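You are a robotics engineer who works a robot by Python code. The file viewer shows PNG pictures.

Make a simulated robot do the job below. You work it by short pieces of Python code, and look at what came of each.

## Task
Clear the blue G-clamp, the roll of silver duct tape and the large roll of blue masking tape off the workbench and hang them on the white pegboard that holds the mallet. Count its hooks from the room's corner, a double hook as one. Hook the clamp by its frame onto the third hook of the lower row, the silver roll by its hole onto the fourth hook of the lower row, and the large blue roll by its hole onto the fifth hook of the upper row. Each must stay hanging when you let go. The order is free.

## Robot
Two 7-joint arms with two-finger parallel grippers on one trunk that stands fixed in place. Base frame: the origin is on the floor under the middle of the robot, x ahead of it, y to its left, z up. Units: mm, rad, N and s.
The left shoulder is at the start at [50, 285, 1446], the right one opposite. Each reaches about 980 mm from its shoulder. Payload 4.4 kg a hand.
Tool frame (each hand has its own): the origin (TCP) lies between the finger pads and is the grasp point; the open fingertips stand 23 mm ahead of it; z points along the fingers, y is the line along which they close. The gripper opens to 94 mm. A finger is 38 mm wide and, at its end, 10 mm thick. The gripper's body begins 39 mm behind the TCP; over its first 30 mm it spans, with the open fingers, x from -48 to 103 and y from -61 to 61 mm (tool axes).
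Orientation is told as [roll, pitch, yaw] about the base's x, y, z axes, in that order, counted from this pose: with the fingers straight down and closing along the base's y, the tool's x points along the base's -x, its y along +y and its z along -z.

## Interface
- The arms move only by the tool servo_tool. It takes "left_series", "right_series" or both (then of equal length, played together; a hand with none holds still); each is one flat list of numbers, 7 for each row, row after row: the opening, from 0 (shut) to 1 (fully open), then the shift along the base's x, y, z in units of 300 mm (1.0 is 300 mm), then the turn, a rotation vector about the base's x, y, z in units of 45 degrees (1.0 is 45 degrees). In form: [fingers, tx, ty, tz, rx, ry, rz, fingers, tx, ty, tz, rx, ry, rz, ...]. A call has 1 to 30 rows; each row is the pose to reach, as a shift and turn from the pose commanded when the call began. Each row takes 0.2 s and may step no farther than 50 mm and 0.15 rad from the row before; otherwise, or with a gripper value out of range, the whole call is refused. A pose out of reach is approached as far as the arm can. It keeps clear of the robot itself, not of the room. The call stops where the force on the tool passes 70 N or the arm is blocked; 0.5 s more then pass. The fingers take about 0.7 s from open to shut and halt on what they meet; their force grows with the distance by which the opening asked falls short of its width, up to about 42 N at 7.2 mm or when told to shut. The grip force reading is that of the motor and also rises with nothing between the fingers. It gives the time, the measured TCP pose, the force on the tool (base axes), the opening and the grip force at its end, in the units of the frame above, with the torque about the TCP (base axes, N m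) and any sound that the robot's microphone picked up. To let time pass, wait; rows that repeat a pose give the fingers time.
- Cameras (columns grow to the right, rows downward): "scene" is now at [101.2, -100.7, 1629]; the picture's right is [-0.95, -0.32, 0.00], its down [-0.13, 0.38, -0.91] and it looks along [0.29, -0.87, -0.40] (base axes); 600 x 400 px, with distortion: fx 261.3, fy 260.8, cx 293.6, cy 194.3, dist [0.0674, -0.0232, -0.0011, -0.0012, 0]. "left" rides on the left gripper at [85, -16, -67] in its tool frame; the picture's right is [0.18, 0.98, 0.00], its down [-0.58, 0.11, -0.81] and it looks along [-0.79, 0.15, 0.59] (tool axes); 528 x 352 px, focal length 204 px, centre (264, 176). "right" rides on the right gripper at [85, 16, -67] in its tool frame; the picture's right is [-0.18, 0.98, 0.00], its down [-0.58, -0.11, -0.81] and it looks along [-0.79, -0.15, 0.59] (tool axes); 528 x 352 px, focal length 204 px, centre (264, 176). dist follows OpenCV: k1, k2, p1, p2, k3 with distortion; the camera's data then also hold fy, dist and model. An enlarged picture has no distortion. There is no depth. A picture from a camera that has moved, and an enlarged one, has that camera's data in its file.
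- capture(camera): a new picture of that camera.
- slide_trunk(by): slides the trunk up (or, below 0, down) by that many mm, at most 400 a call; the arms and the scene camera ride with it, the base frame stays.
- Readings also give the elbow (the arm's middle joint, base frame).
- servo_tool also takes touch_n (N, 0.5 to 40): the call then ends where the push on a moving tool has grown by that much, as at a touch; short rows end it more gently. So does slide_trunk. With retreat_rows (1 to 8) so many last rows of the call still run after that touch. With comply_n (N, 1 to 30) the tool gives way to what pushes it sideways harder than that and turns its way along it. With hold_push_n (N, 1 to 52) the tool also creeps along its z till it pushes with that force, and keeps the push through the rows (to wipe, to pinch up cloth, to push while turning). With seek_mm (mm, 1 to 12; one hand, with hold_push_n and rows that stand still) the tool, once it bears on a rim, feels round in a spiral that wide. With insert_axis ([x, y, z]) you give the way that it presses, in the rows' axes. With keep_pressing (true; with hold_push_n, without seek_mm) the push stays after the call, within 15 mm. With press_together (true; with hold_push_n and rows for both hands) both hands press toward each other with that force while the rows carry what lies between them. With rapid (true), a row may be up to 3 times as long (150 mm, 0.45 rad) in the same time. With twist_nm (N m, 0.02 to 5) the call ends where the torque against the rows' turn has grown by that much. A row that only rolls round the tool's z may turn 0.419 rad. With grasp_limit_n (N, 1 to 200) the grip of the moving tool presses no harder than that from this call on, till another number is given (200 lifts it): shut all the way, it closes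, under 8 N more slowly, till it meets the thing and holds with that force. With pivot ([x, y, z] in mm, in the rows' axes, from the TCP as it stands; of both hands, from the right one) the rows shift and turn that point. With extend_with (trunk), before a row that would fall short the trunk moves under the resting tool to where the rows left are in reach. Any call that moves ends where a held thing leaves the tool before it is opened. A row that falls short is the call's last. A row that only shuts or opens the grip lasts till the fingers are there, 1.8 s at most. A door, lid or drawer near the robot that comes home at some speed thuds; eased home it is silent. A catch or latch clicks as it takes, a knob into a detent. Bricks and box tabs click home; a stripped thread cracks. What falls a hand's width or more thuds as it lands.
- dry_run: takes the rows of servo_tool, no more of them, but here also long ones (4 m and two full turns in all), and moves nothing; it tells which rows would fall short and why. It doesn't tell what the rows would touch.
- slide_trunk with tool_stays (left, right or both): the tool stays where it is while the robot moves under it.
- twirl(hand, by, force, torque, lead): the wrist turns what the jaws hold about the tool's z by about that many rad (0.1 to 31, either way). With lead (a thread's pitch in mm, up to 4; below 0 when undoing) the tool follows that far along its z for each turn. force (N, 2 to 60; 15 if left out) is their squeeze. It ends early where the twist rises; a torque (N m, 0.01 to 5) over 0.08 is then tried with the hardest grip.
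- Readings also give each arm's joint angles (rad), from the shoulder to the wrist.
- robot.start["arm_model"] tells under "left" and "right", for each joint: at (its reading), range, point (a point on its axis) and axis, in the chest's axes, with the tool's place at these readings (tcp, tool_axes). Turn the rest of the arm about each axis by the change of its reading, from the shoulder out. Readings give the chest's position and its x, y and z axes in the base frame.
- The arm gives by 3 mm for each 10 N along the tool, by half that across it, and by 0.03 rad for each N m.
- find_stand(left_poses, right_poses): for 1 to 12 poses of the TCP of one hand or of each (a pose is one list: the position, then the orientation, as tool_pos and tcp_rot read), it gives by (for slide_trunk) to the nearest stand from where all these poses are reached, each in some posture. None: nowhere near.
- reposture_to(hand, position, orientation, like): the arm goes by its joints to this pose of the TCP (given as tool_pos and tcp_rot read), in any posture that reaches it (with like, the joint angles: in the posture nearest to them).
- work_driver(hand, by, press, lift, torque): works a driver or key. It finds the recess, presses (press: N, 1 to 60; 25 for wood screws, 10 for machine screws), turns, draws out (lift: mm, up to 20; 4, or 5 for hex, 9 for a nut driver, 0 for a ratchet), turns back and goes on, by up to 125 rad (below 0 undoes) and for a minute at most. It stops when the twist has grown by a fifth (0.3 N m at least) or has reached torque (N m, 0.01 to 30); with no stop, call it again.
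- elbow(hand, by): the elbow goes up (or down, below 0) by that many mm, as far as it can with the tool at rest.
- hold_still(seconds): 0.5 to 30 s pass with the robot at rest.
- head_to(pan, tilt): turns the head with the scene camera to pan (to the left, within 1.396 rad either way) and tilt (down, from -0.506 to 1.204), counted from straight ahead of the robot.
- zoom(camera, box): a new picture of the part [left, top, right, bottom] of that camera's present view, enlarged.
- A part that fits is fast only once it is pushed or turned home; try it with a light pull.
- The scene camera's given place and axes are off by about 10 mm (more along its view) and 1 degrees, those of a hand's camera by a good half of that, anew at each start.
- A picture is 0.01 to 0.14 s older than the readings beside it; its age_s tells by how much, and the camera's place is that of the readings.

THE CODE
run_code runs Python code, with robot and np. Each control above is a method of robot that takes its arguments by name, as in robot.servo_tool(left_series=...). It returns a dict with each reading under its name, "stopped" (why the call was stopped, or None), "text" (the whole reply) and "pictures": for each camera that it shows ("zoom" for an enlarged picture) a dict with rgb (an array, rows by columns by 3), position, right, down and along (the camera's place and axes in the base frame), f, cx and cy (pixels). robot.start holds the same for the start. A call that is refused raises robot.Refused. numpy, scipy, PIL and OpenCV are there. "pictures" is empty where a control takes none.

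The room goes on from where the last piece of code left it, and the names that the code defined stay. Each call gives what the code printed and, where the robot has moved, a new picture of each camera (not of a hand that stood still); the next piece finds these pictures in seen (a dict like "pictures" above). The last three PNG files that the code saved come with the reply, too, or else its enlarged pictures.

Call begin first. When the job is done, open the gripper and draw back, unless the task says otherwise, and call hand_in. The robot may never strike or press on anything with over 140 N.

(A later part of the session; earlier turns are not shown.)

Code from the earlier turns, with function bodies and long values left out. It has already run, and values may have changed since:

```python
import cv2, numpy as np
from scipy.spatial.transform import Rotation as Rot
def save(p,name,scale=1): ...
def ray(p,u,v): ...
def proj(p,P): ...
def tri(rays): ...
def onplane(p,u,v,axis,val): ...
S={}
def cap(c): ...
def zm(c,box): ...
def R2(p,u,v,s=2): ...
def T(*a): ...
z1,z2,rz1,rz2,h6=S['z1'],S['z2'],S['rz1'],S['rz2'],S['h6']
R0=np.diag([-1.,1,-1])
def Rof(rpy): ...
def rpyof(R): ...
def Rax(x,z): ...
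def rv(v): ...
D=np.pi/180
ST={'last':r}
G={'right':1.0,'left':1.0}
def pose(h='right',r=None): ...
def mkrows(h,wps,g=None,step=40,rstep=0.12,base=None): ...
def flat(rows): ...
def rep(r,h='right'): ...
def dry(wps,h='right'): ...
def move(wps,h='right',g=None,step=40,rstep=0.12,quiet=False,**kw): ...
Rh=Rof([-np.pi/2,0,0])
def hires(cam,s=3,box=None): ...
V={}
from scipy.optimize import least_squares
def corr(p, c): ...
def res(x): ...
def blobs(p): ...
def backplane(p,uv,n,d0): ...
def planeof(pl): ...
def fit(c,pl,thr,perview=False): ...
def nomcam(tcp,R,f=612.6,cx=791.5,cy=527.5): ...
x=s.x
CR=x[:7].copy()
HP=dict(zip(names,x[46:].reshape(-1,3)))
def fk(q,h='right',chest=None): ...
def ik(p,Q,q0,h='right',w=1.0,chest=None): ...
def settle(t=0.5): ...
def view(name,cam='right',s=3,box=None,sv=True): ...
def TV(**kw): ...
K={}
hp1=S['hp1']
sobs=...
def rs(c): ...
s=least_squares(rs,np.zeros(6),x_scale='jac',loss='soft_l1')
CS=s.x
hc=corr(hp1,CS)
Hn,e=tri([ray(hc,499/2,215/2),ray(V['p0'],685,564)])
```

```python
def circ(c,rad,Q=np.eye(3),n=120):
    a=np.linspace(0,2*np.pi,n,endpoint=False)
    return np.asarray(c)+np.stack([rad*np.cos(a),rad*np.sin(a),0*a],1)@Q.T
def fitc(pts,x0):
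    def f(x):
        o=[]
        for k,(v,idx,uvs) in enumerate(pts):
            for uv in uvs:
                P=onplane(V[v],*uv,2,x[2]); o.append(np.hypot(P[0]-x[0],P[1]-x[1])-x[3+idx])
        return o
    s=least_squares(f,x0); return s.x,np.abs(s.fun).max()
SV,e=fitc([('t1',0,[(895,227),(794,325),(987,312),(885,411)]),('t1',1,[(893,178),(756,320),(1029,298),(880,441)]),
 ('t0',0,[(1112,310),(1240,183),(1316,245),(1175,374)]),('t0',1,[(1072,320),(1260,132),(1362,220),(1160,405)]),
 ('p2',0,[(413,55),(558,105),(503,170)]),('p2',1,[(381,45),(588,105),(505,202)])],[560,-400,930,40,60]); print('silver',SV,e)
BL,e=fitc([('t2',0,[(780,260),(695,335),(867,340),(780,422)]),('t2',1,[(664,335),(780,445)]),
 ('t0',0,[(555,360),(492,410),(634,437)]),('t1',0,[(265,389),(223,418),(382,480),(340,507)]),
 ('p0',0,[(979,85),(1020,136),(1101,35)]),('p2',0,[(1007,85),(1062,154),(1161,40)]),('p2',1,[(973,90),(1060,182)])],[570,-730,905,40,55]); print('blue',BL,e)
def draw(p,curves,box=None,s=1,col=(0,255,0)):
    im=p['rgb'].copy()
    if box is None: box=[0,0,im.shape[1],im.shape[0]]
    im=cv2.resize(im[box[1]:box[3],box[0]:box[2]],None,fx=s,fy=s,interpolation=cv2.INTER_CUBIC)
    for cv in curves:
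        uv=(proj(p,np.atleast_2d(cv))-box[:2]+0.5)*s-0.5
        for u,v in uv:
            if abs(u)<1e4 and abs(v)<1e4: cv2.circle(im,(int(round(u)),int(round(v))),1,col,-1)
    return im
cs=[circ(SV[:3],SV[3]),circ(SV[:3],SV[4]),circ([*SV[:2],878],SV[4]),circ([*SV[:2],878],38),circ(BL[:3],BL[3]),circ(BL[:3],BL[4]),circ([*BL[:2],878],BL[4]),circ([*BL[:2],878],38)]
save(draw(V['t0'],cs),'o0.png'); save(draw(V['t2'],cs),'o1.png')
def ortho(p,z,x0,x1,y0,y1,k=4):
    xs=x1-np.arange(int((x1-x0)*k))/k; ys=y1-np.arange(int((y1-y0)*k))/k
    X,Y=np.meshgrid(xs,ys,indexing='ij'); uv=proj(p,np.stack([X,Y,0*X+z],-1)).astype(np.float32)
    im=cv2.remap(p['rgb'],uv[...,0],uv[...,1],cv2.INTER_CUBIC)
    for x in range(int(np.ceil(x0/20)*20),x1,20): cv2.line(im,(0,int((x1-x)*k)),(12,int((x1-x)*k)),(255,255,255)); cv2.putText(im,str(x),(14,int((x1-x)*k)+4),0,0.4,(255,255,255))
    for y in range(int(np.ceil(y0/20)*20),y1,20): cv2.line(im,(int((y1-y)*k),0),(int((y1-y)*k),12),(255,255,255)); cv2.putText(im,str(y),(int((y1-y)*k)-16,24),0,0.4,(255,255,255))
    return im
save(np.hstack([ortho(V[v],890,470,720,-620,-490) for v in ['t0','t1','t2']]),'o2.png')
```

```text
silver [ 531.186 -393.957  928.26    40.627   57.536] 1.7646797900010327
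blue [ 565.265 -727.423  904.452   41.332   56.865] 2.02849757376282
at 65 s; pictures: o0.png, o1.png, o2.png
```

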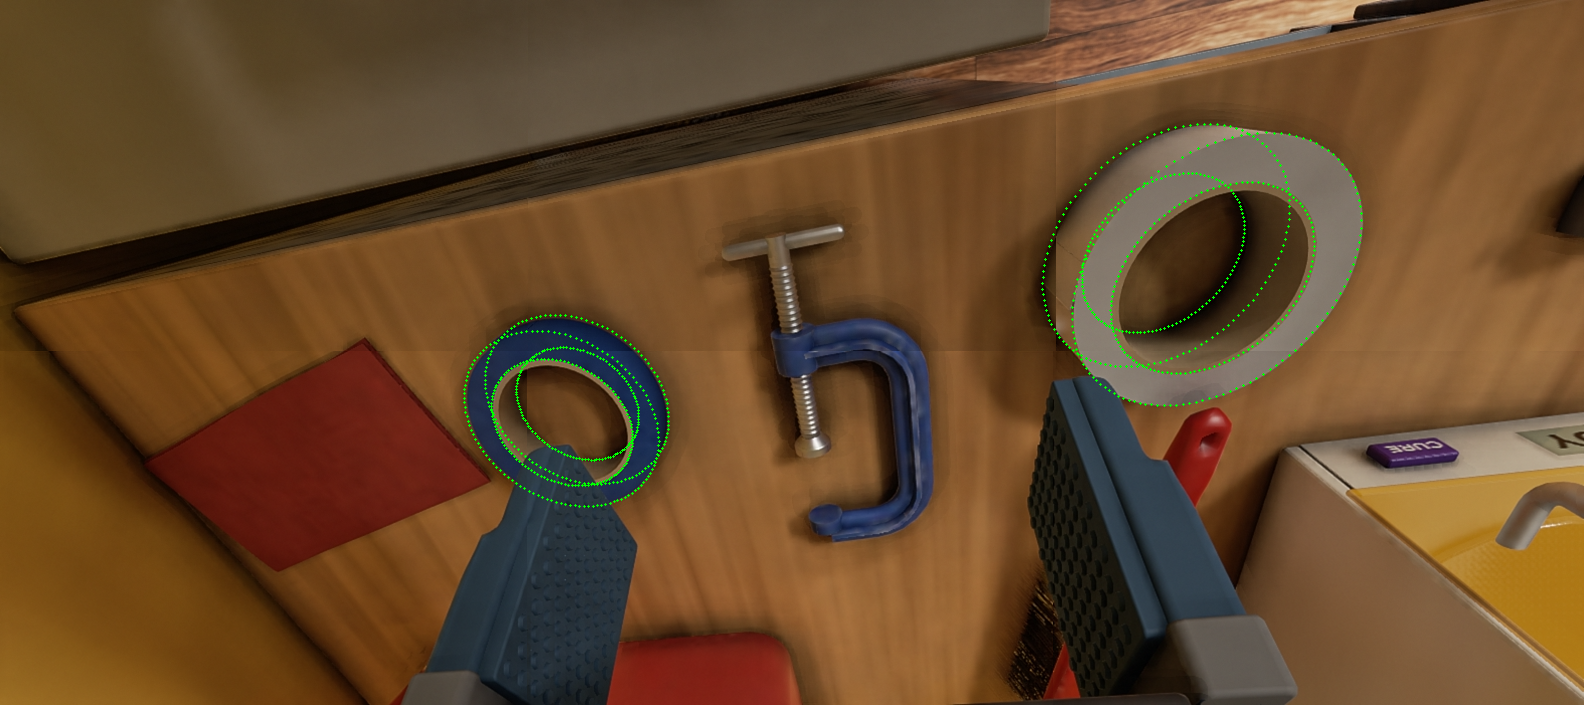

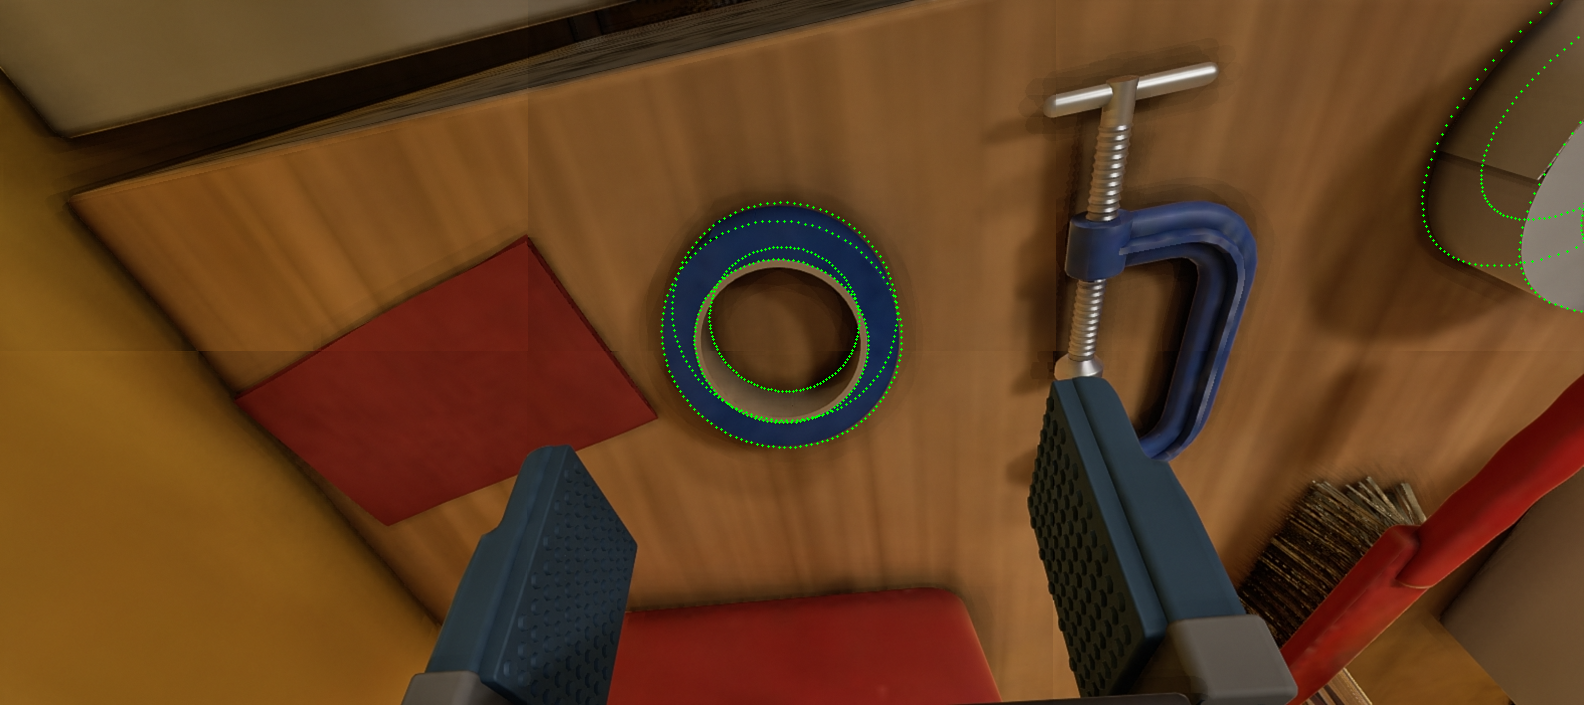

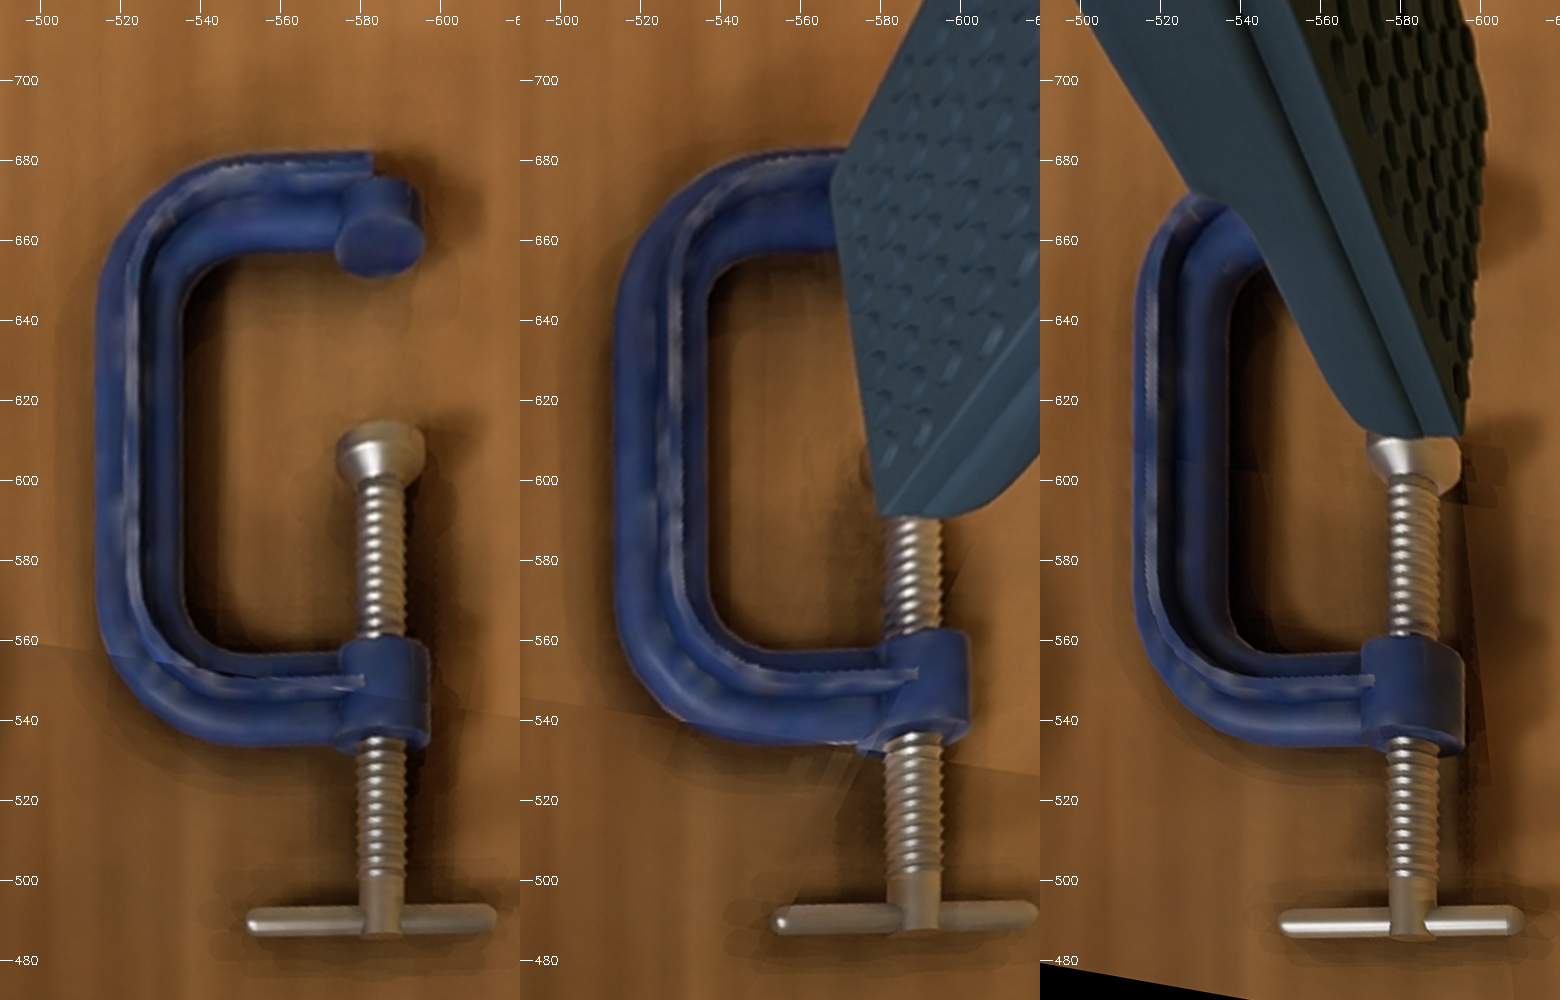

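```python
for i,v in enumerate(['b0','b1','b2','b3','b4','b5']):
    if 'cal' not in V[v]: V[v]=corr(corr(V[v],CR),x[10+6*i:16+6*i]); V[v]['cal']=1
sc=lambda k,u,v,s=2: ray(corr(S[k],CS),u/s,v/s)
print('upper shelf front',tri([ray(V['b1'],499,272),ray(V['b2'],170,98),sc('z2',750,142)]))
print('upper shelf back',tri([ray(V['b1'],668,295),ray(V['b3'],667,532)]))
print('lower shelf front',tri([sc('h5',685,552),ray(corr(S['r0'],CR),115/2,98/2)]))
print('lower shelf back',onplane(V['b1'],1236,202,1,-1035),onplane(V['b3'],447,5,1,-1035))
print('box corner',tri([ray(V['b5'],1348,637),sc('h5',696,521)]), tri([ray(V['b5'],1312,690),sc('h5',697,553)]))
print('brush end',TV(t0=(1212,408),t1=(906,451)),TV(t0=(1208,440),t1=(905,483)))
print('cure box corner',TV(t0=(1287,447),t1=(1150,455)))
print('cure button',TV(t0=(1455,452),t1=(1185,475)))
for nm,uv in dict(hb=(440,375),ht=(452,398),tl=(445,320),bl=(471,420)).items(): print(nm,onplane(corr(S['h6'],CS),uv[0]/2,uv[1]/2,0,640))
print('handle',tri([ray(V['t0'],1512,545),sc('h6',452,398)]))
```

```text
upper shelf front (array([ 350.158, -851.312, 1762.124]), [0.5, 0.8, 1.2])
upper shelf back (array([  354.537, -1039.493,  1761.597]), [3.9, 3.9])
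lower shelf front (array([ 342.104, -824.217, 1433.548]), [1.7, 1.7])
lower shelf back [  351.043 -1035.     1426.232] [  354.917 -1035.     1422.072]
box corner (array([ 335.022, -863.86 , 1470.097]), [1.3, 1.3]) (array([ 333.867, -862.326, 1422.887]), [0.4, 0.4])
brush end (array([ 582.5, -390.3,  947.4]), [0.3, 0.3]) (array([ 595.9, -392. ,  953.6]), [0.4, 0.4])
cure box corner (array([ 796.2, -154.1,  682.4]), [10.6, 10.6])
cure button (array([ 643.7, -244.6,  914.7]), [1.5, 1.5])
hb [ 640.    -275.905 1028.196]
ht [ 640.    -282.125  971.395]
tl [ 640.    -306.921 1112.688]
bl [ 640.    -301.219  898.401]
handle (array([ 635.803, -278.362,  988.688]), [7.9, 7.9])
at 65 s; pictures: none, as the robot has not moved
```

```python
HB=np.array([[x_,-595,1176] for x_ in np.linspace(-80,262,20)]+[[x_,-583,1105] for x_ in np.linspace(-80,272,20)])
def clearance(r=None):
    r=r or ST['last']; _,_,pts=fk(r['right_joint angles'],chest=np.array(r['chest position']))
    seg=np.vstack([np.linspace(pts[1],pts[3],15),np.linspace(pts[3],pts[5],15)])
    return float(np.linalg.norm(seg[:,None]-HB[None],axis=2).min())
def gmove(wps,g=None,piece=70,minc=150,**kw):
    for p,Q in wps:
        p0,Q0=pose(); p=p0 if p is None else np.array(p,float); Q=Q0 if Q is None else Q
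        w=Rot.from_matrix(Q@Q0.T).as_rotvec()
        n=int(max(1,np.ceil(np.linalg.norm(p-p0)/piece),np.ceil(np.linalg.norm(w)/0.6)))
        for i in range(1,n+1):
            r=move([(p0+(p-p0)*i/n,rv(w*i/n)@Q0)],g=g,quiet=True,**kw)
            cl=clearance(r); print('  ',r['right_tool_pos'],'elb',r['right_elbow'],'clear',round(cl),'w',r['right_gripper_width'])
            if r['stopped'] or 'leant' in r['text']: rep(r); raise RuntimeError('stopped')
            if cl<minc:
                r=robot.elbow(hand='right',by=70); ST['last']=r; print('   elbow up ->',r['right_elbow'],round(clearance(r)))
                if clearance(r)<110: rep(r); raise RuntimeError('too near')
    r=settle(); rep(r); return r
gmove([((540,-690,1280),Rof([0,0,-1.5])),((565,-683,1200),R0)],g=0.55)
gmove([((565.3,-683,1000),R0)])
view('g0')
save(draw(V['g0'],cs),'g0.png')
```

```text
[473.4, -712.5, 1290.4] elb [89.0, -663.0, 1625.4] clear 349 w 51.6
   [506.8, -702.0, 1287.5] elb [125.9, -669.5, 1604.0] clear 356 w 51.6
   [540.4, -689.3, 1279.2] elb [175.2, -654.8, 1600.0] clear 364 w 51.6
   [548.2, -687.3, 1251.8] elb [182.5, -661.7, 1578.2] clear 346 w 51.6
   [558.3, -685.8, 1227.1] elb [199.7, -661.7, 1561.1] clear 332 w 51.6
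   [564.6, -682.7, 1198.7] elb [207.0, -662.3, 1544.1] clear 314 w 51.6
right t 74.8 pos [564.8, -682.7, 1198.6] rpy [-0.002, 0.002, 0.004] F [0.5, -0.6, -0.3] M [0.03, -0.01, -0.02] w 51.6 gf 0.1 q [-0.925, 2.009, 0.391, 1.388, 1.977, -1.077, -0.01] elb [207.0, -662.3, 1544.1] chest 1448.7 STOP None
   [564.1, -685.5, 1132.0] elb [233.4, -654.1, 1520.8] clear 280 w 51.6
   [561.9, -680.4, 1073.0] elb [326.8, -586.5, 1546.0] clear 279 w 51.6
   [562.9, -681.1, 1072.9] elb [327.7, -587.4, 1545.7] clear 279 w 51.6
right t 77.8 pos [563.0, -680.9, 1073.1] rpy [0.0, -0.003, -0.001] F [0.4, -0.1, 0.5] M [0.0, -0.01, -0.03] w 51.6 gf 0.0 q [-1.169, 2.335, 0.016, 1.279, 2.628, -0.641, -0.333] elb [327.7, -587.4, 1545.7] chest 1448.8 STOP None
at 78 s; pictures: scene, right, g0.png
```

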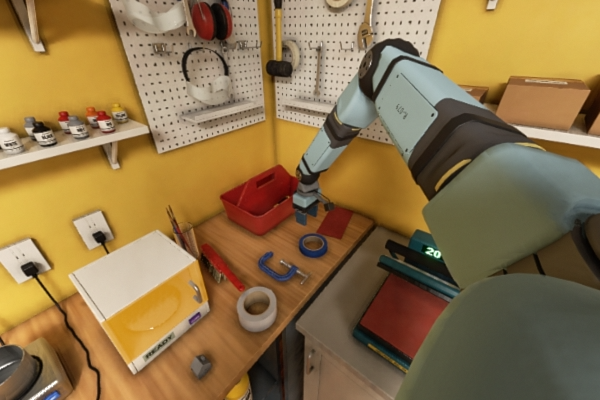

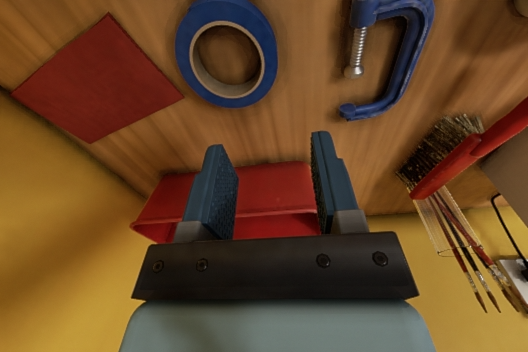

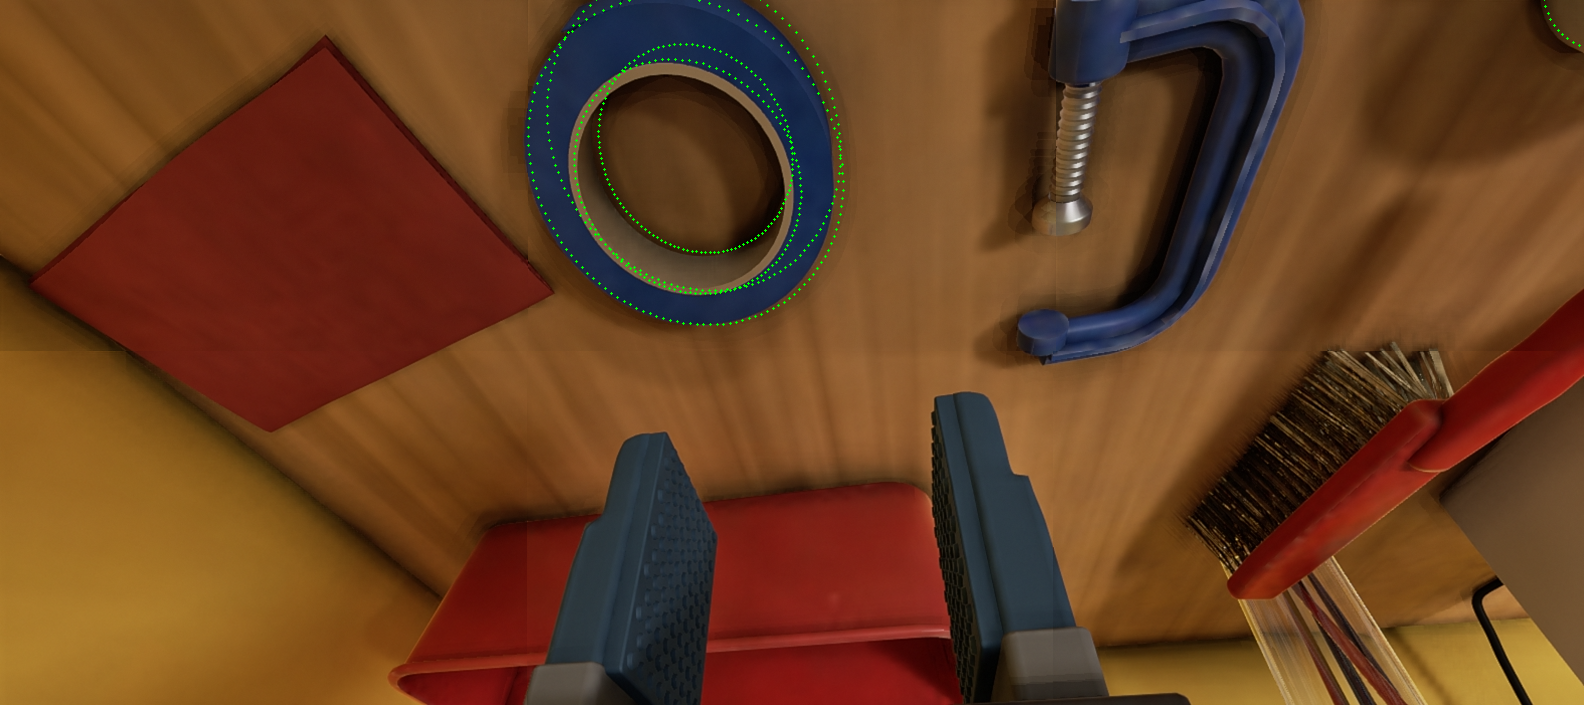

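```python
gmove([((565,-683,1280),R0)])
qn=np.array(ST['last']['right_joint angles'])
for z_ in (1280,1100,906):
  for q0 in ([1.0,1.0,-1.0,1.3,1.4,-1.4,0],[1.5,1.1,-1.6,1.3,1.7,-1.3,0]):
    q,e=ik(np.array([565,-683,z_]),R0,np.array(q0)); print(z_,q.round(2),round(e,1),fk(q)[2][3].round())
qt,e=ik(np.array([565,-683,1280]),R0,np.array([1.5,1.1,-1.6,1.3,1.7,-1.3,0]))
for t in np.linspace(0,1,7):
    p_,Q_,pts=fk(qn+(qt-qn)*t); print(p_.round(),pts[3].round(),pts[5].round())
```

```text
[567.0, -680.9, 1140.2] elb [283.3, -610.3, 1576.3] clear 310 w 51.6
   [560.3, -683.2, 1211.7] elb [248.4, -613.4, 1619.4] clear 346 w 51.6
   [564.3, -682.2, 1277.4] elb [227.8, -605.9, 1647.9] clear 390 w 51.6
right t 82.4 pos [563.9, -681.7, 1277.9] rpy [0.0, -0.003, -0.003] F [-0.8, 0.9, 0.9] M [0.01, -0.04, -0.01] w 51.6 gf 0.1 q [-0.654, 2.278, -0.059, 1.417, 2.391, -0.977, -0.183] elb [227.8, -605.9, 1647.9] chest 1446.1 STOP None
1280 [ 1.09  1.3  -0.96  1.41  1.42 -1.69  0.05] 0.0 [ 167. -685. 1397.]
1280 [ 1.59  1.34 -1.61  1.41  1.58 -1.56  0.06] 0.0 [ 164. -689. 1448.]
1100 [ 0.86  1.23 -1.05  1.3   1.4  -1.35  0.03] 0.0 [ 175. -674. 1351.]
1100 [ 1.34  1.26 -1.73  1.3   1.6  -1.19  0.04] 0.0 [ 193. -678. 1409.]
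906 [ 0.7   0.97 -1.08  0.91  1.36 -1.08 -0.12] 0.0 [ 218. -621. 1259.]
906 [ 1.01  1.   -1.71  0.91  1.72 -0.9  -0.12] 0.0 [ 254. -627. 1314.]
[ 563. -681. 1277.] [ 231. -604. 1650.] [ 563. -681. 1439.]
[ 475. -783. 1324.] [ 127. -645. 1647.] [ 468. -779. 1485.]
[ 404. -829. 1304.] [  52. -676. 1599.] [ 395. -834. 1465.]
[ 384. -826. 1253.] [  23. -696. 1528.] [ 377. -845. 1413.]
[ 420. -788. 1214.] [  43. -704. 1464.] [ 416. -817. 1374.]
[ 490. -735. 1219.] [  98. -702. 1433.] [ 491. -758. 1380.]
[ 565. -683. 1280.] [ 164. -689. 1448.] [ 565. -683. 1442.]
at 82 s; pictures: scene, right
```

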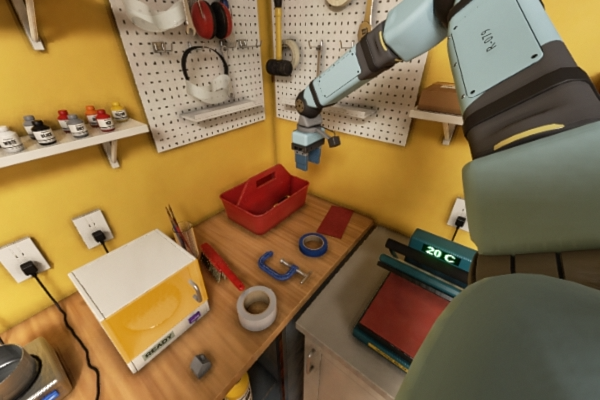

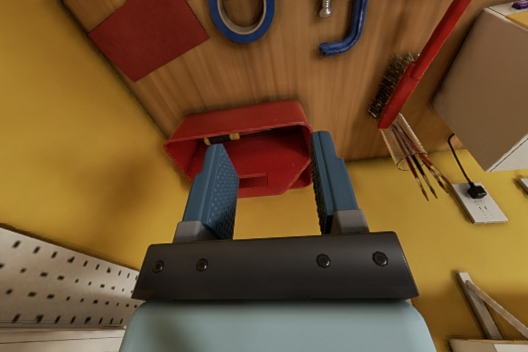

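```python
_,_,pts=fk(ST['last']['right_joint angles']); LF=np.linalg.norm(pts[5]-pts[3]); print(LF,np.linalg.norm(pts[3]-pts[1]))
xw=50+np.sqrt(LF**2-(705-560)**2-16**2); print(xw)
gmove([((xw,-560,1300),R0)])
r=robot.elbow(hand='right',by=1370-ST['last']['right_elbow'][2]); ST['last']=r; rep(r); print(clearance())
```

```text
400.58935735718984 420.49069234956073
423.0828771571356
   [517.8, -641.3, 1288.2] elb [190.8, -612.7, 1674.9] clear 373 w 51.6
   [470.5, -600.1, 1292.4] elb [155.2, -601.0, 1701.4] clear 350 w 51.6
   [423.5, -560.0, 1301.1] elb [117.7, -599.4, 1717.9] clear 332 w 51.6
right t 85.8 pos [423.6, -559.9, 1301.6] rpy [0.002, -0.007, 0.003] F [-0.4, 1.4, 0.4] M [0.04, 0.02, 0.01] w 51.6 gf 0.1 q [-0.166, 2.314, -0.339, 2.042, 2.154, -0.845, 0.175] elb [116.6, -598.6, 1716.9] chest 1444.7 STOP None
right t 90.1 pos [424.4, -560.4, 1302.0] rpy [0.002, -0.007, 0.003] F [0.8, -0.6, 0.8] M [0.02, 0.0, -0.02] w 51.6 gf 0.1 q [1.189, 1.625, -1.148, 2.04, 1.606, -1.59, 0.417] elb [49.6, -705.9, 1453.5] chest 1444.5 STOP None
   >> ['right hand out of reach, approached as far as the arm can: row 1']
275.357578074268
at 90 s; pictures: scene, right
```

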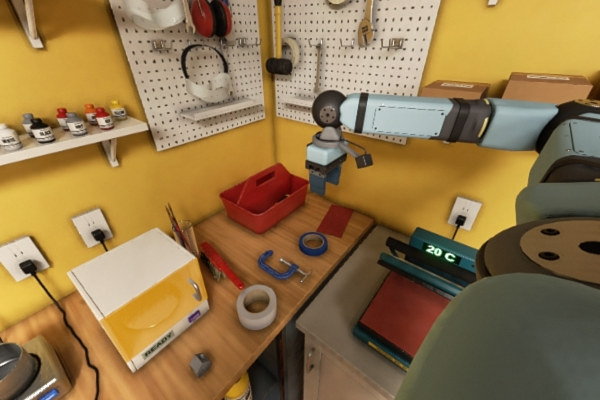

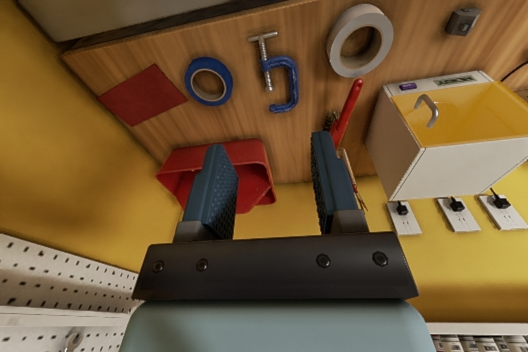

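```python
gmove([((565,-600,1280),R0)])
gmove([((565,-684,1100),R0),((565,-684,970),R0)])
view('g0')
save(draw(V['g0'],cs),'g0.png')
```

```text
[470.9, -572.9, 1292.6] elb [90.3, -705.9, 1437.4] clear 264 w 51.6
   [517.9, -587.2, 1285.8] elb [138.4, -697.6, 1416.5] clear 250 w 51.6
   [565.4, -599.9, 1278.4] elb [177.7, -683.8, 1405.2] clear 238 w 51.6
right t 94.2 pos [566.2, -598.6, 1279.4] rpy [0.0, 0.0, -0.006] F [0.6, -0.2, 0.0] M [-0.05, 0.04, -0.04] w 51.6 gf 0.1 q [1.194, 1.292, -1.114, 1.583, 1.471, -1.667, 0.269] elb [177.7, -683.8, 1405.2] chest 1446.1 STOP None
   [563.6, -629.7, 1219.9] elb [168.3, -688.5, 1398.7] clear 232 w 51.6
   [563.2, -655.4, 1158.7] elb [171.4, -681.4, 1383.7] clear 208 w 51.6
   [567.8, -683.7, 1099.7] elb [179.4, -678.7, 1364.8] clear 183 w 51.6
   [568.8, -682.4, 1036.6] elb [196.6, -666.4, 1344.1] clear 153 w 51.6
   [562.9, -684.2, 970.4] elb [206.9, -655.2, 1311.3] clear 118 w 51.6
   elbow up -> [252.4, -648.9, 1381.8] 168
right t 101.2 pos [563.3, -684.1, 970.0] rpy [-0.002, 0.0, 0.001] F [0.2, 0.6, -0.5] M [0.0, 0.0, 0.01] w 51.6 gf 0.0 q [1.29, 1.086, -2.028, 1.084, 1.813, -0.888, -0.058] elb [250.3, -646.3, 1382.2] chest 1447.1 STOP None
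at 102 s; pictures: scene, right, g0.png
```

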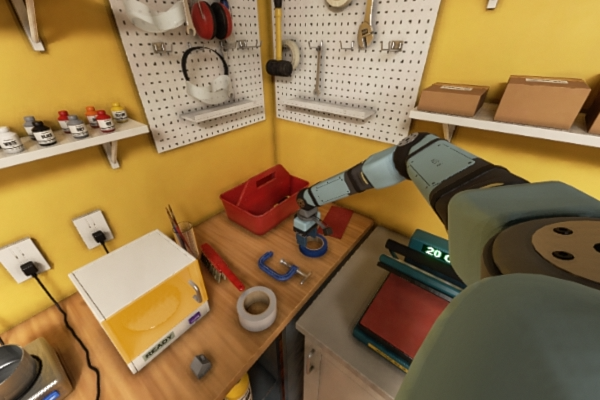

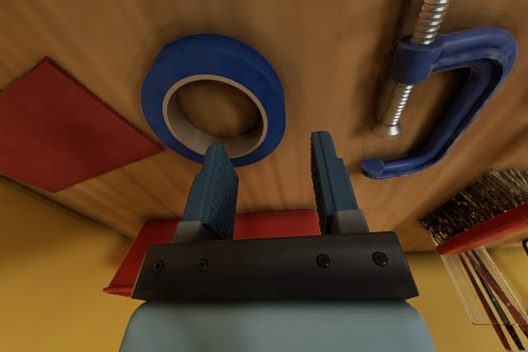

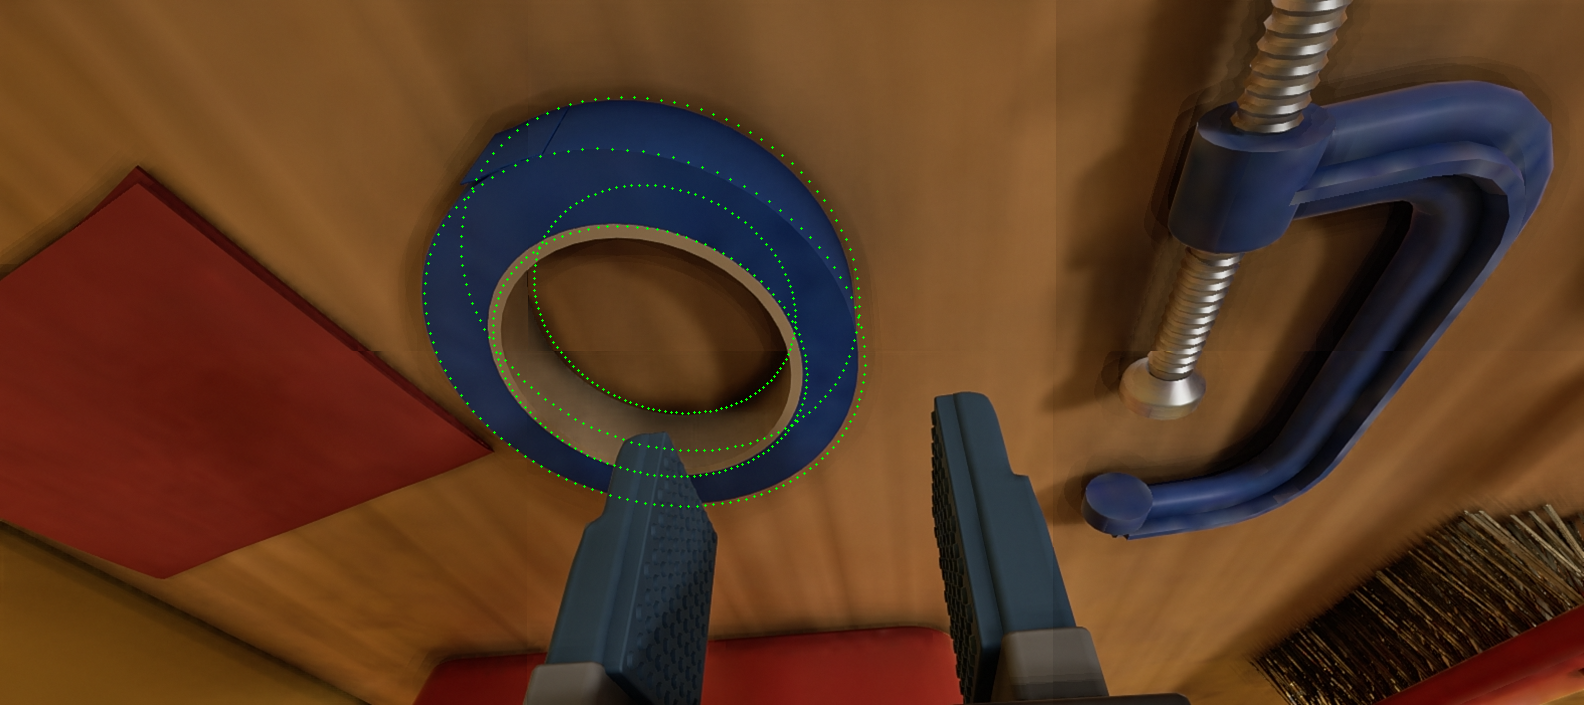

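```python
gmove([((565,-684,925),R0)],minc=120)
r=move([((565,-684,905.5),R0)],step=5,touch_n=4)
print(clearance())
def grip(g,n=4,h='right',**kw):
    G[h]=g; r=robot.servo_tool(**{h+'_series':[g,0,0,0,0,0,0]*n},**kw); ST['last']=r; rep(r,h); return r
view('g1')
```

```text
[564.0, -683.7, 924.9] elb [267.5, -629.4, 1351.5] clear 145 w 51.6
right t 103.2 pos [564.1, -683.9, 924.5] rpy [-0.002, -0.002, 0.001] F [0.1, -0.4, 0.1] M [-0.04, 0.0, -0.04] w 51.6 gf 0.1 q [1.201, 1.011, -2.028, 0.974, 1.885, -0.829, -0.113] elb [267.5, -629.4, 1351.5] chest 1446.3 STOP None
right t 105.0 pos [564.4, -684.6, 906.4] rpy [0.007, 0.006, 0.001] F [0.2, 0.9, 0.7] M [-0.02, -0.01, -0.01] w 51.6 gf 0.0 q [1.148, 0.974, -1.998, 0.904, 1.92, -0.826, -0.161] elb [274.8, -619.4, 1337.6] chest 1446.1 STOP None
   >> ["right joints allow a turn about the tool's z of: [3.316, -2.793]"]
133.70654271272022
at 105 s; pictures: scene, right, g1.png
```

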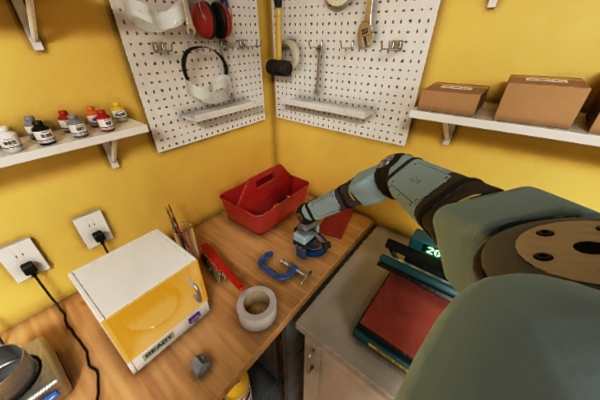

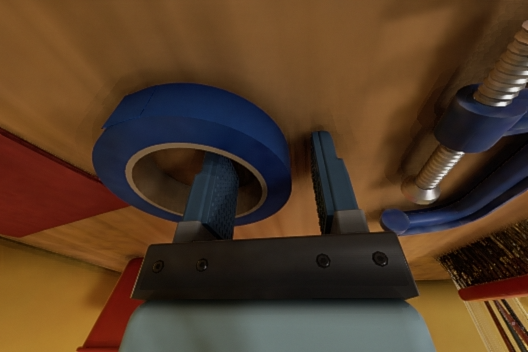

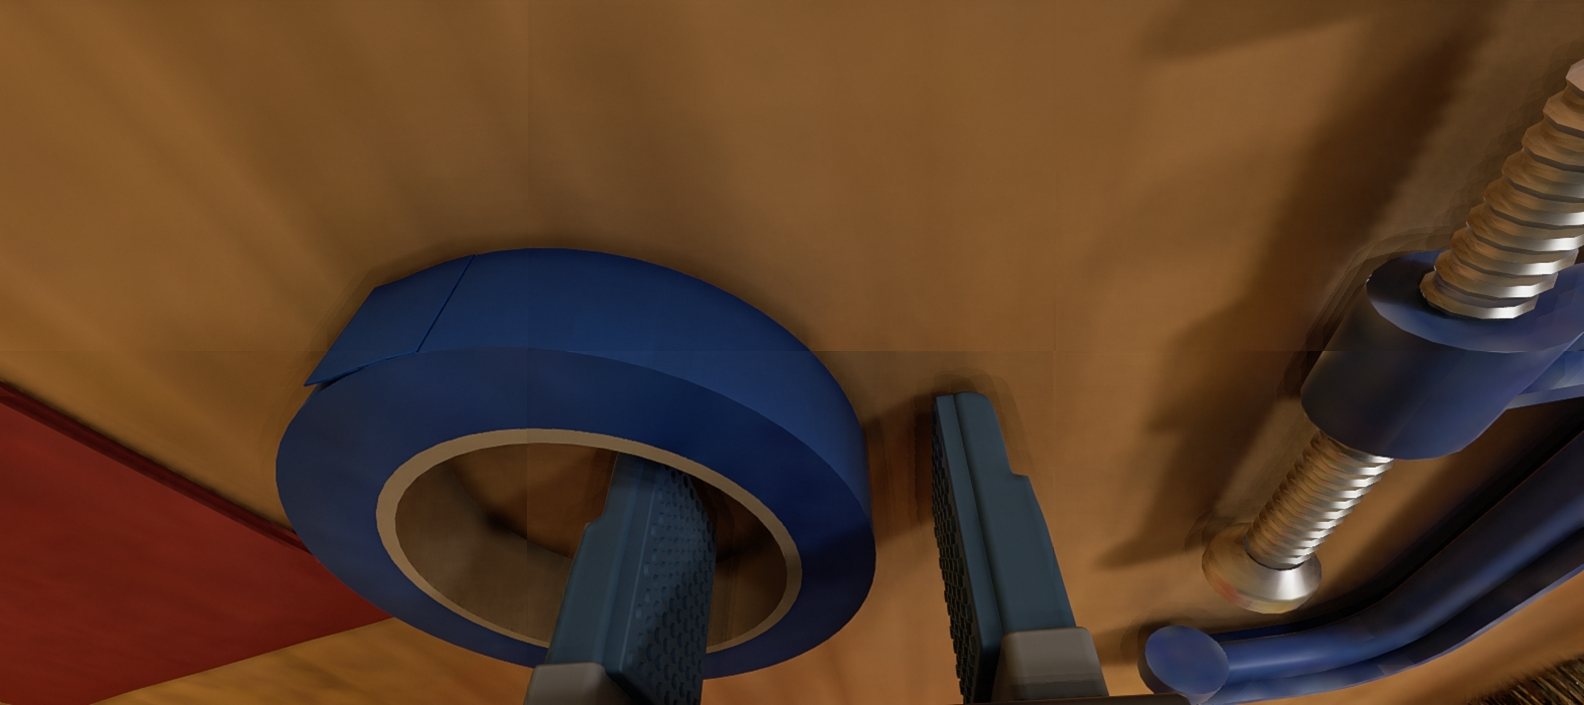

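```python
grip(0.33,3); grip(0.0,5)
r=move([((564.5,-684.5,940),R0)],step=10)
r=settle(1); rep(r)
view('g2');
p=V['g2']
def toolpts(p,P): return p['tcp']+np.asarray(P)@p['R'].T
def ringpts(c,ro,th): return [circ(c,38),circ(c,41),circ(c,ro),circ(np.array(c)+[0,0,th],ro),circ(np.array(c)+[0,0,th],38)]
save(draw(p,[toolpts(p,c_) for c_ in ringpts([0,-44,2],56,24)]),'g2.png')
```

```text
right t 106.4 pos [564.4, -684.7, 906.6] rpy [0.007, 0.006, 0.001] F [-0.4, 0.4, 0.4] M [-0.03, 0.04, -0.01] w 30.4 gf 0.0 q [1.148, 0.974, -1.998, 0.904, 1.922, -0.826, -0.161] elb [274.8, -619.4, 1337.6] chest 1446.1 STOP None
   >> ["right joints allow a turn about the tool's z of: [3.316, -2.793]"]
right t 108.0 pos [564.4, -684.8, 906.5] rpy [0.009, 0.004, 0.001] F [-0.7, -0.4, 0.3] M [0.0, -0.01, -0.02] w 21.3 gf 41.9 q [1.148, 0.976, -1.998, 0.904, 1.922, -0.826, -0.162] elb [273.1, -623.2, 1335.1] chest 1446.1 STOP None
   >> ["right joints allow a turn about the tool's z of: [3.316, -2.793]"]
right t 109.2 pos [567.7, -683.7, 940.0] rpy [0.001, 0.001, 0.001] F [0.2, -0.4, -0.5] M [0.06, 0.02, 0.01] w 21.3 gf 42.3 q [1.241, 1.03, -2.044, 1.004, 1.878, -0.848, -0.103] elb [266.7, -636.1, 1362.3] chest 1445.5 STOP None
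   >> ["right joints allow a turn about the tool's z of: [3.142, -2.793]"]
right t 110.2 pos [568.2, -683.5, 940.0] rpy [0.001, 0.001, 0.001] F [0.2, 0.0, -1.0] M [0.02, -0.02, 0.03] w 21.3 gf 41.9 q [1.241, 1.03, -2.044, 1.004, 1.878, -0.848, -0.103] elb [266.7, -636.1, 1362.3] chest 1445.5 STOP None
at 111 s; pictures: scene, right, g2.png
```

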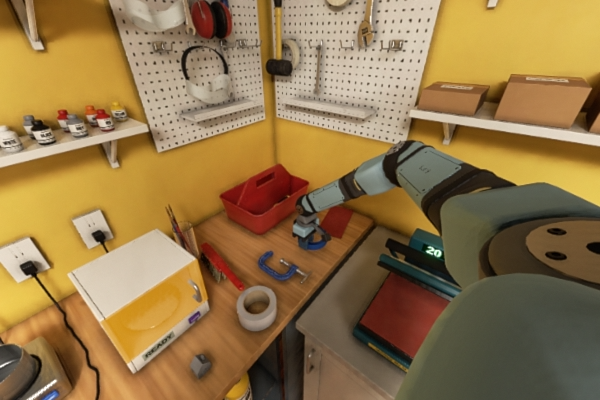

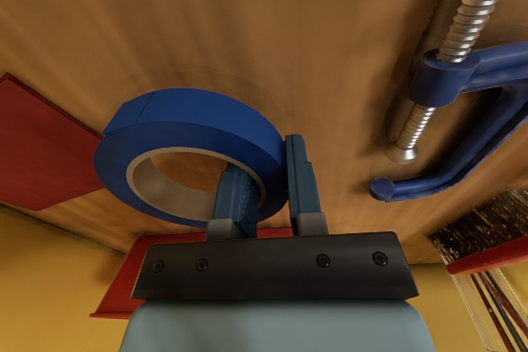

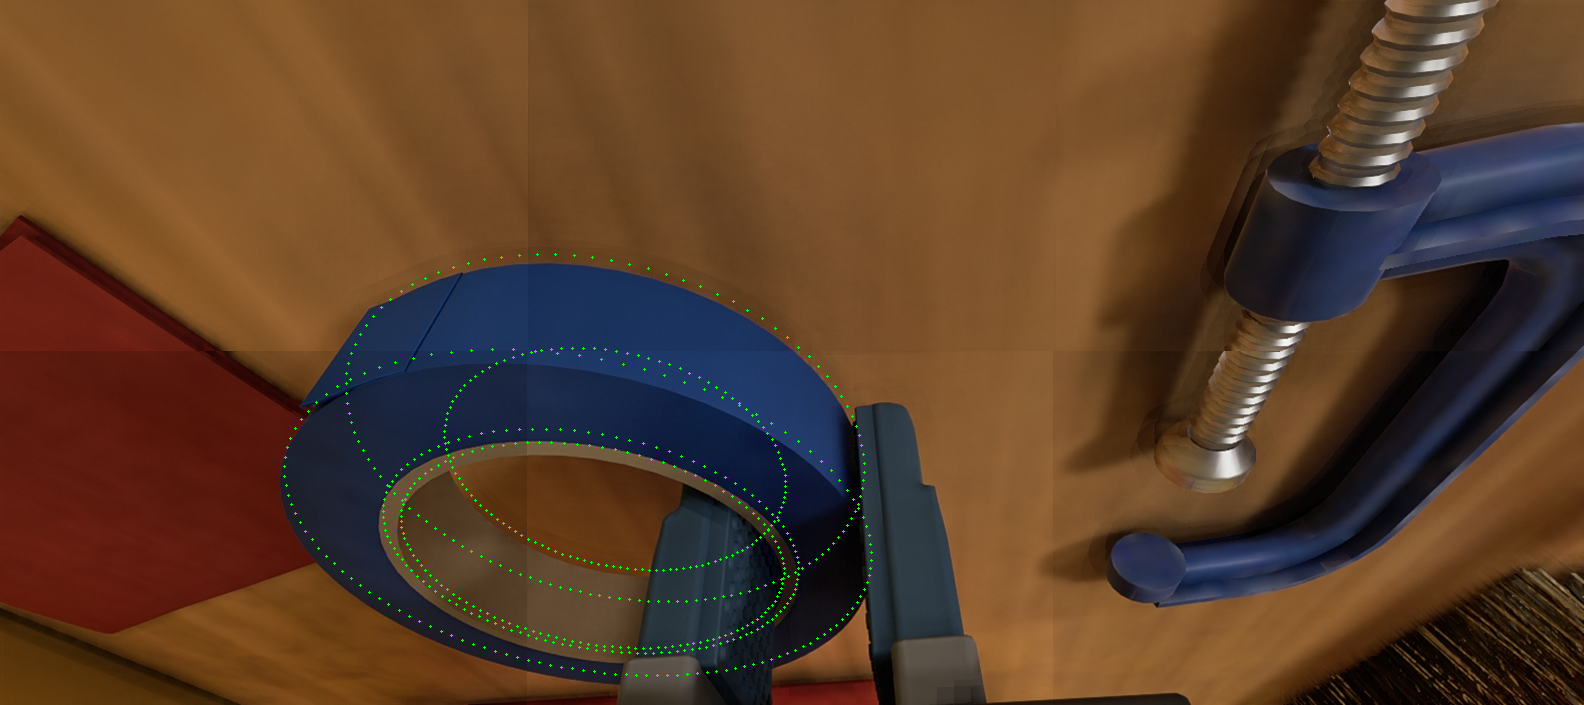

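```python
SH=np.array([[x_,-840,z_] for x_ in np.linspace(-200,352,30) for z_ in (1410,1430,1470,1762,1790,1900)])
def clear2(r=None):
    r=r or ST['last']; _,_,pts=fk(r['right_joint angles'],chest=np.array(r['chest position']))
    seg=np.vstack([np.linspace(pts[1],pts[3],15),np.linspace(pts[3],pts[5],15)])
    return round(float(np.linalg.norm(seg[:,None]-SH[None],axis=2).min()))
def fine(p,Q,tol=1.0,n=3,**kw):
    for i in range(n):
        settle(); pc,Qc=pose()
        if np.linalg.norm(pc-p)<tol and np.linalg.norm(Rot.from_matrix(Q@Qc.T).as_rotvec())<0.008: break
        r=move([(p,Q)],quiet=True,**kw)
        if r['stopped']: break
    r=settle(); rep(r); print('clear',round(clearance()),clear2()); return r
gmove([((575,-680,1200),R0),((560,-740,1450),Rof([-0.9,0,0])),((500,-800,1680),Rh)],minc=120); print(clear2())
```

```text
[567.3, -683.0, 1005.6] elb [240.4, -654.8, 1398.0] clear 183 w 21.3
   [570.3, -682.8, 1069.4] elb [218.1, -668.8, 1424.0] clear 212 w 21.3
   [573.7, -682.2, 1133.2] elb [202.5, -678.0, 1444.9] clear 243 w 21.3
   [572.9, -679.9, 1203.3] elb [184.1, -683.5, 1462.7] clear 272 w 21.3
   [569.4, -692.3, 1264.3] elb [170.6, -685.0, 1472.1] clear 291 w 21.3
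   [570.4, -712.2, 1323.7] elb [173.0, -682.4, 1491.8] clear 302 w 21.3
   [561.7, -725.2, 1388.8] elb [164.8, -682.2, 1499.2] clear 308 w 21.3
   [561.2, -739.8, 1450.7] elb [167.2, -683.0, 1509.8] clear 315 w 21.3
   [543.2, -755.8, 1509.8] elb [157.3, -683.9, 1515.1] clear 321 w 21.3
   [533.8, -766.5, 1566.2] elb [150.4, -685.6, 1527.8] clear 327 w 21.3
   [514.5, -788.1, 1622.5] elb [138.0, -688.8, 1527.7] clear 327 w 21.3
   [498.8, -798.6, 1675.9] elb [131.7, -687.6, 1531.4] clear 328 w 21.3
right t 121.5 pos [498.6, -798.4, 1675.6] rpy [-1.571, 0.002, 0.003] F [0.4, 0.6, -0.5] M [0.02, 0.04, -0.01] w 21.3 gf 42.1 q [2.473, 1.335, -2.093, 1.55, 0.12, -1.751, -0.372] elb [131.7, -687.6, 1531.4] chest 1446.8 STOP None
163
at 121 s; pictures: scene, right
```

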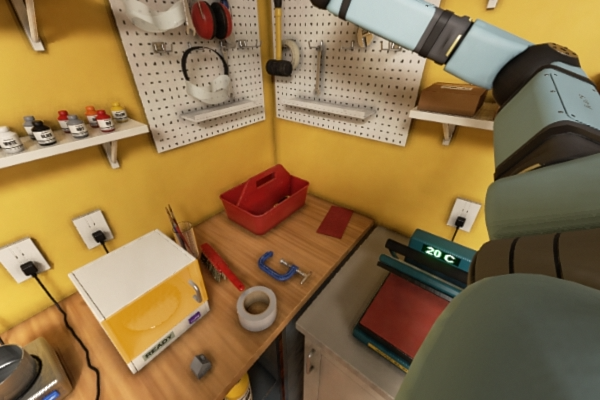

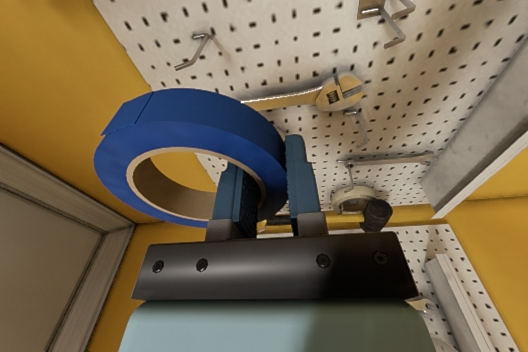

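```python
robot.head_to(pan=-1.05,tilt=0.1)
def hookpts(n): return np.vstack([np.linspace(HP[n+'root'],HP[n+'bend'],12),np.linspace(HP[n+'bend'],HP[n+'tip'],5)])
hooks=[hookpts(n) for n in ('U5','L3','L4a','L4b')]
fine(np.array([484.5,-870,1708]),Rh)
p=view('a0'); save(draw(p,hooks+[toolpts(p,c_) for c_ in ringpts([-1,-44,1],56,24)[:1]]),'a0.png')
```

```text
right t 126.9 pos [484.7, -870.3, 1707.9] rpy [-1.564, 0.004, -0.007] F [-0.1, 0.2, -0.2] M [0.01, 0.0, -0.01] w 21.3 gf 41.8 q [2.48, 1.34, -2.035, 1.367, 0.105, -1.583, -0.459] elb [125.8, -691.8, 1530.4] chest 1446.8 STOP None
clear 328 162
at 127 s; pictures: scene, right, a0.png
```

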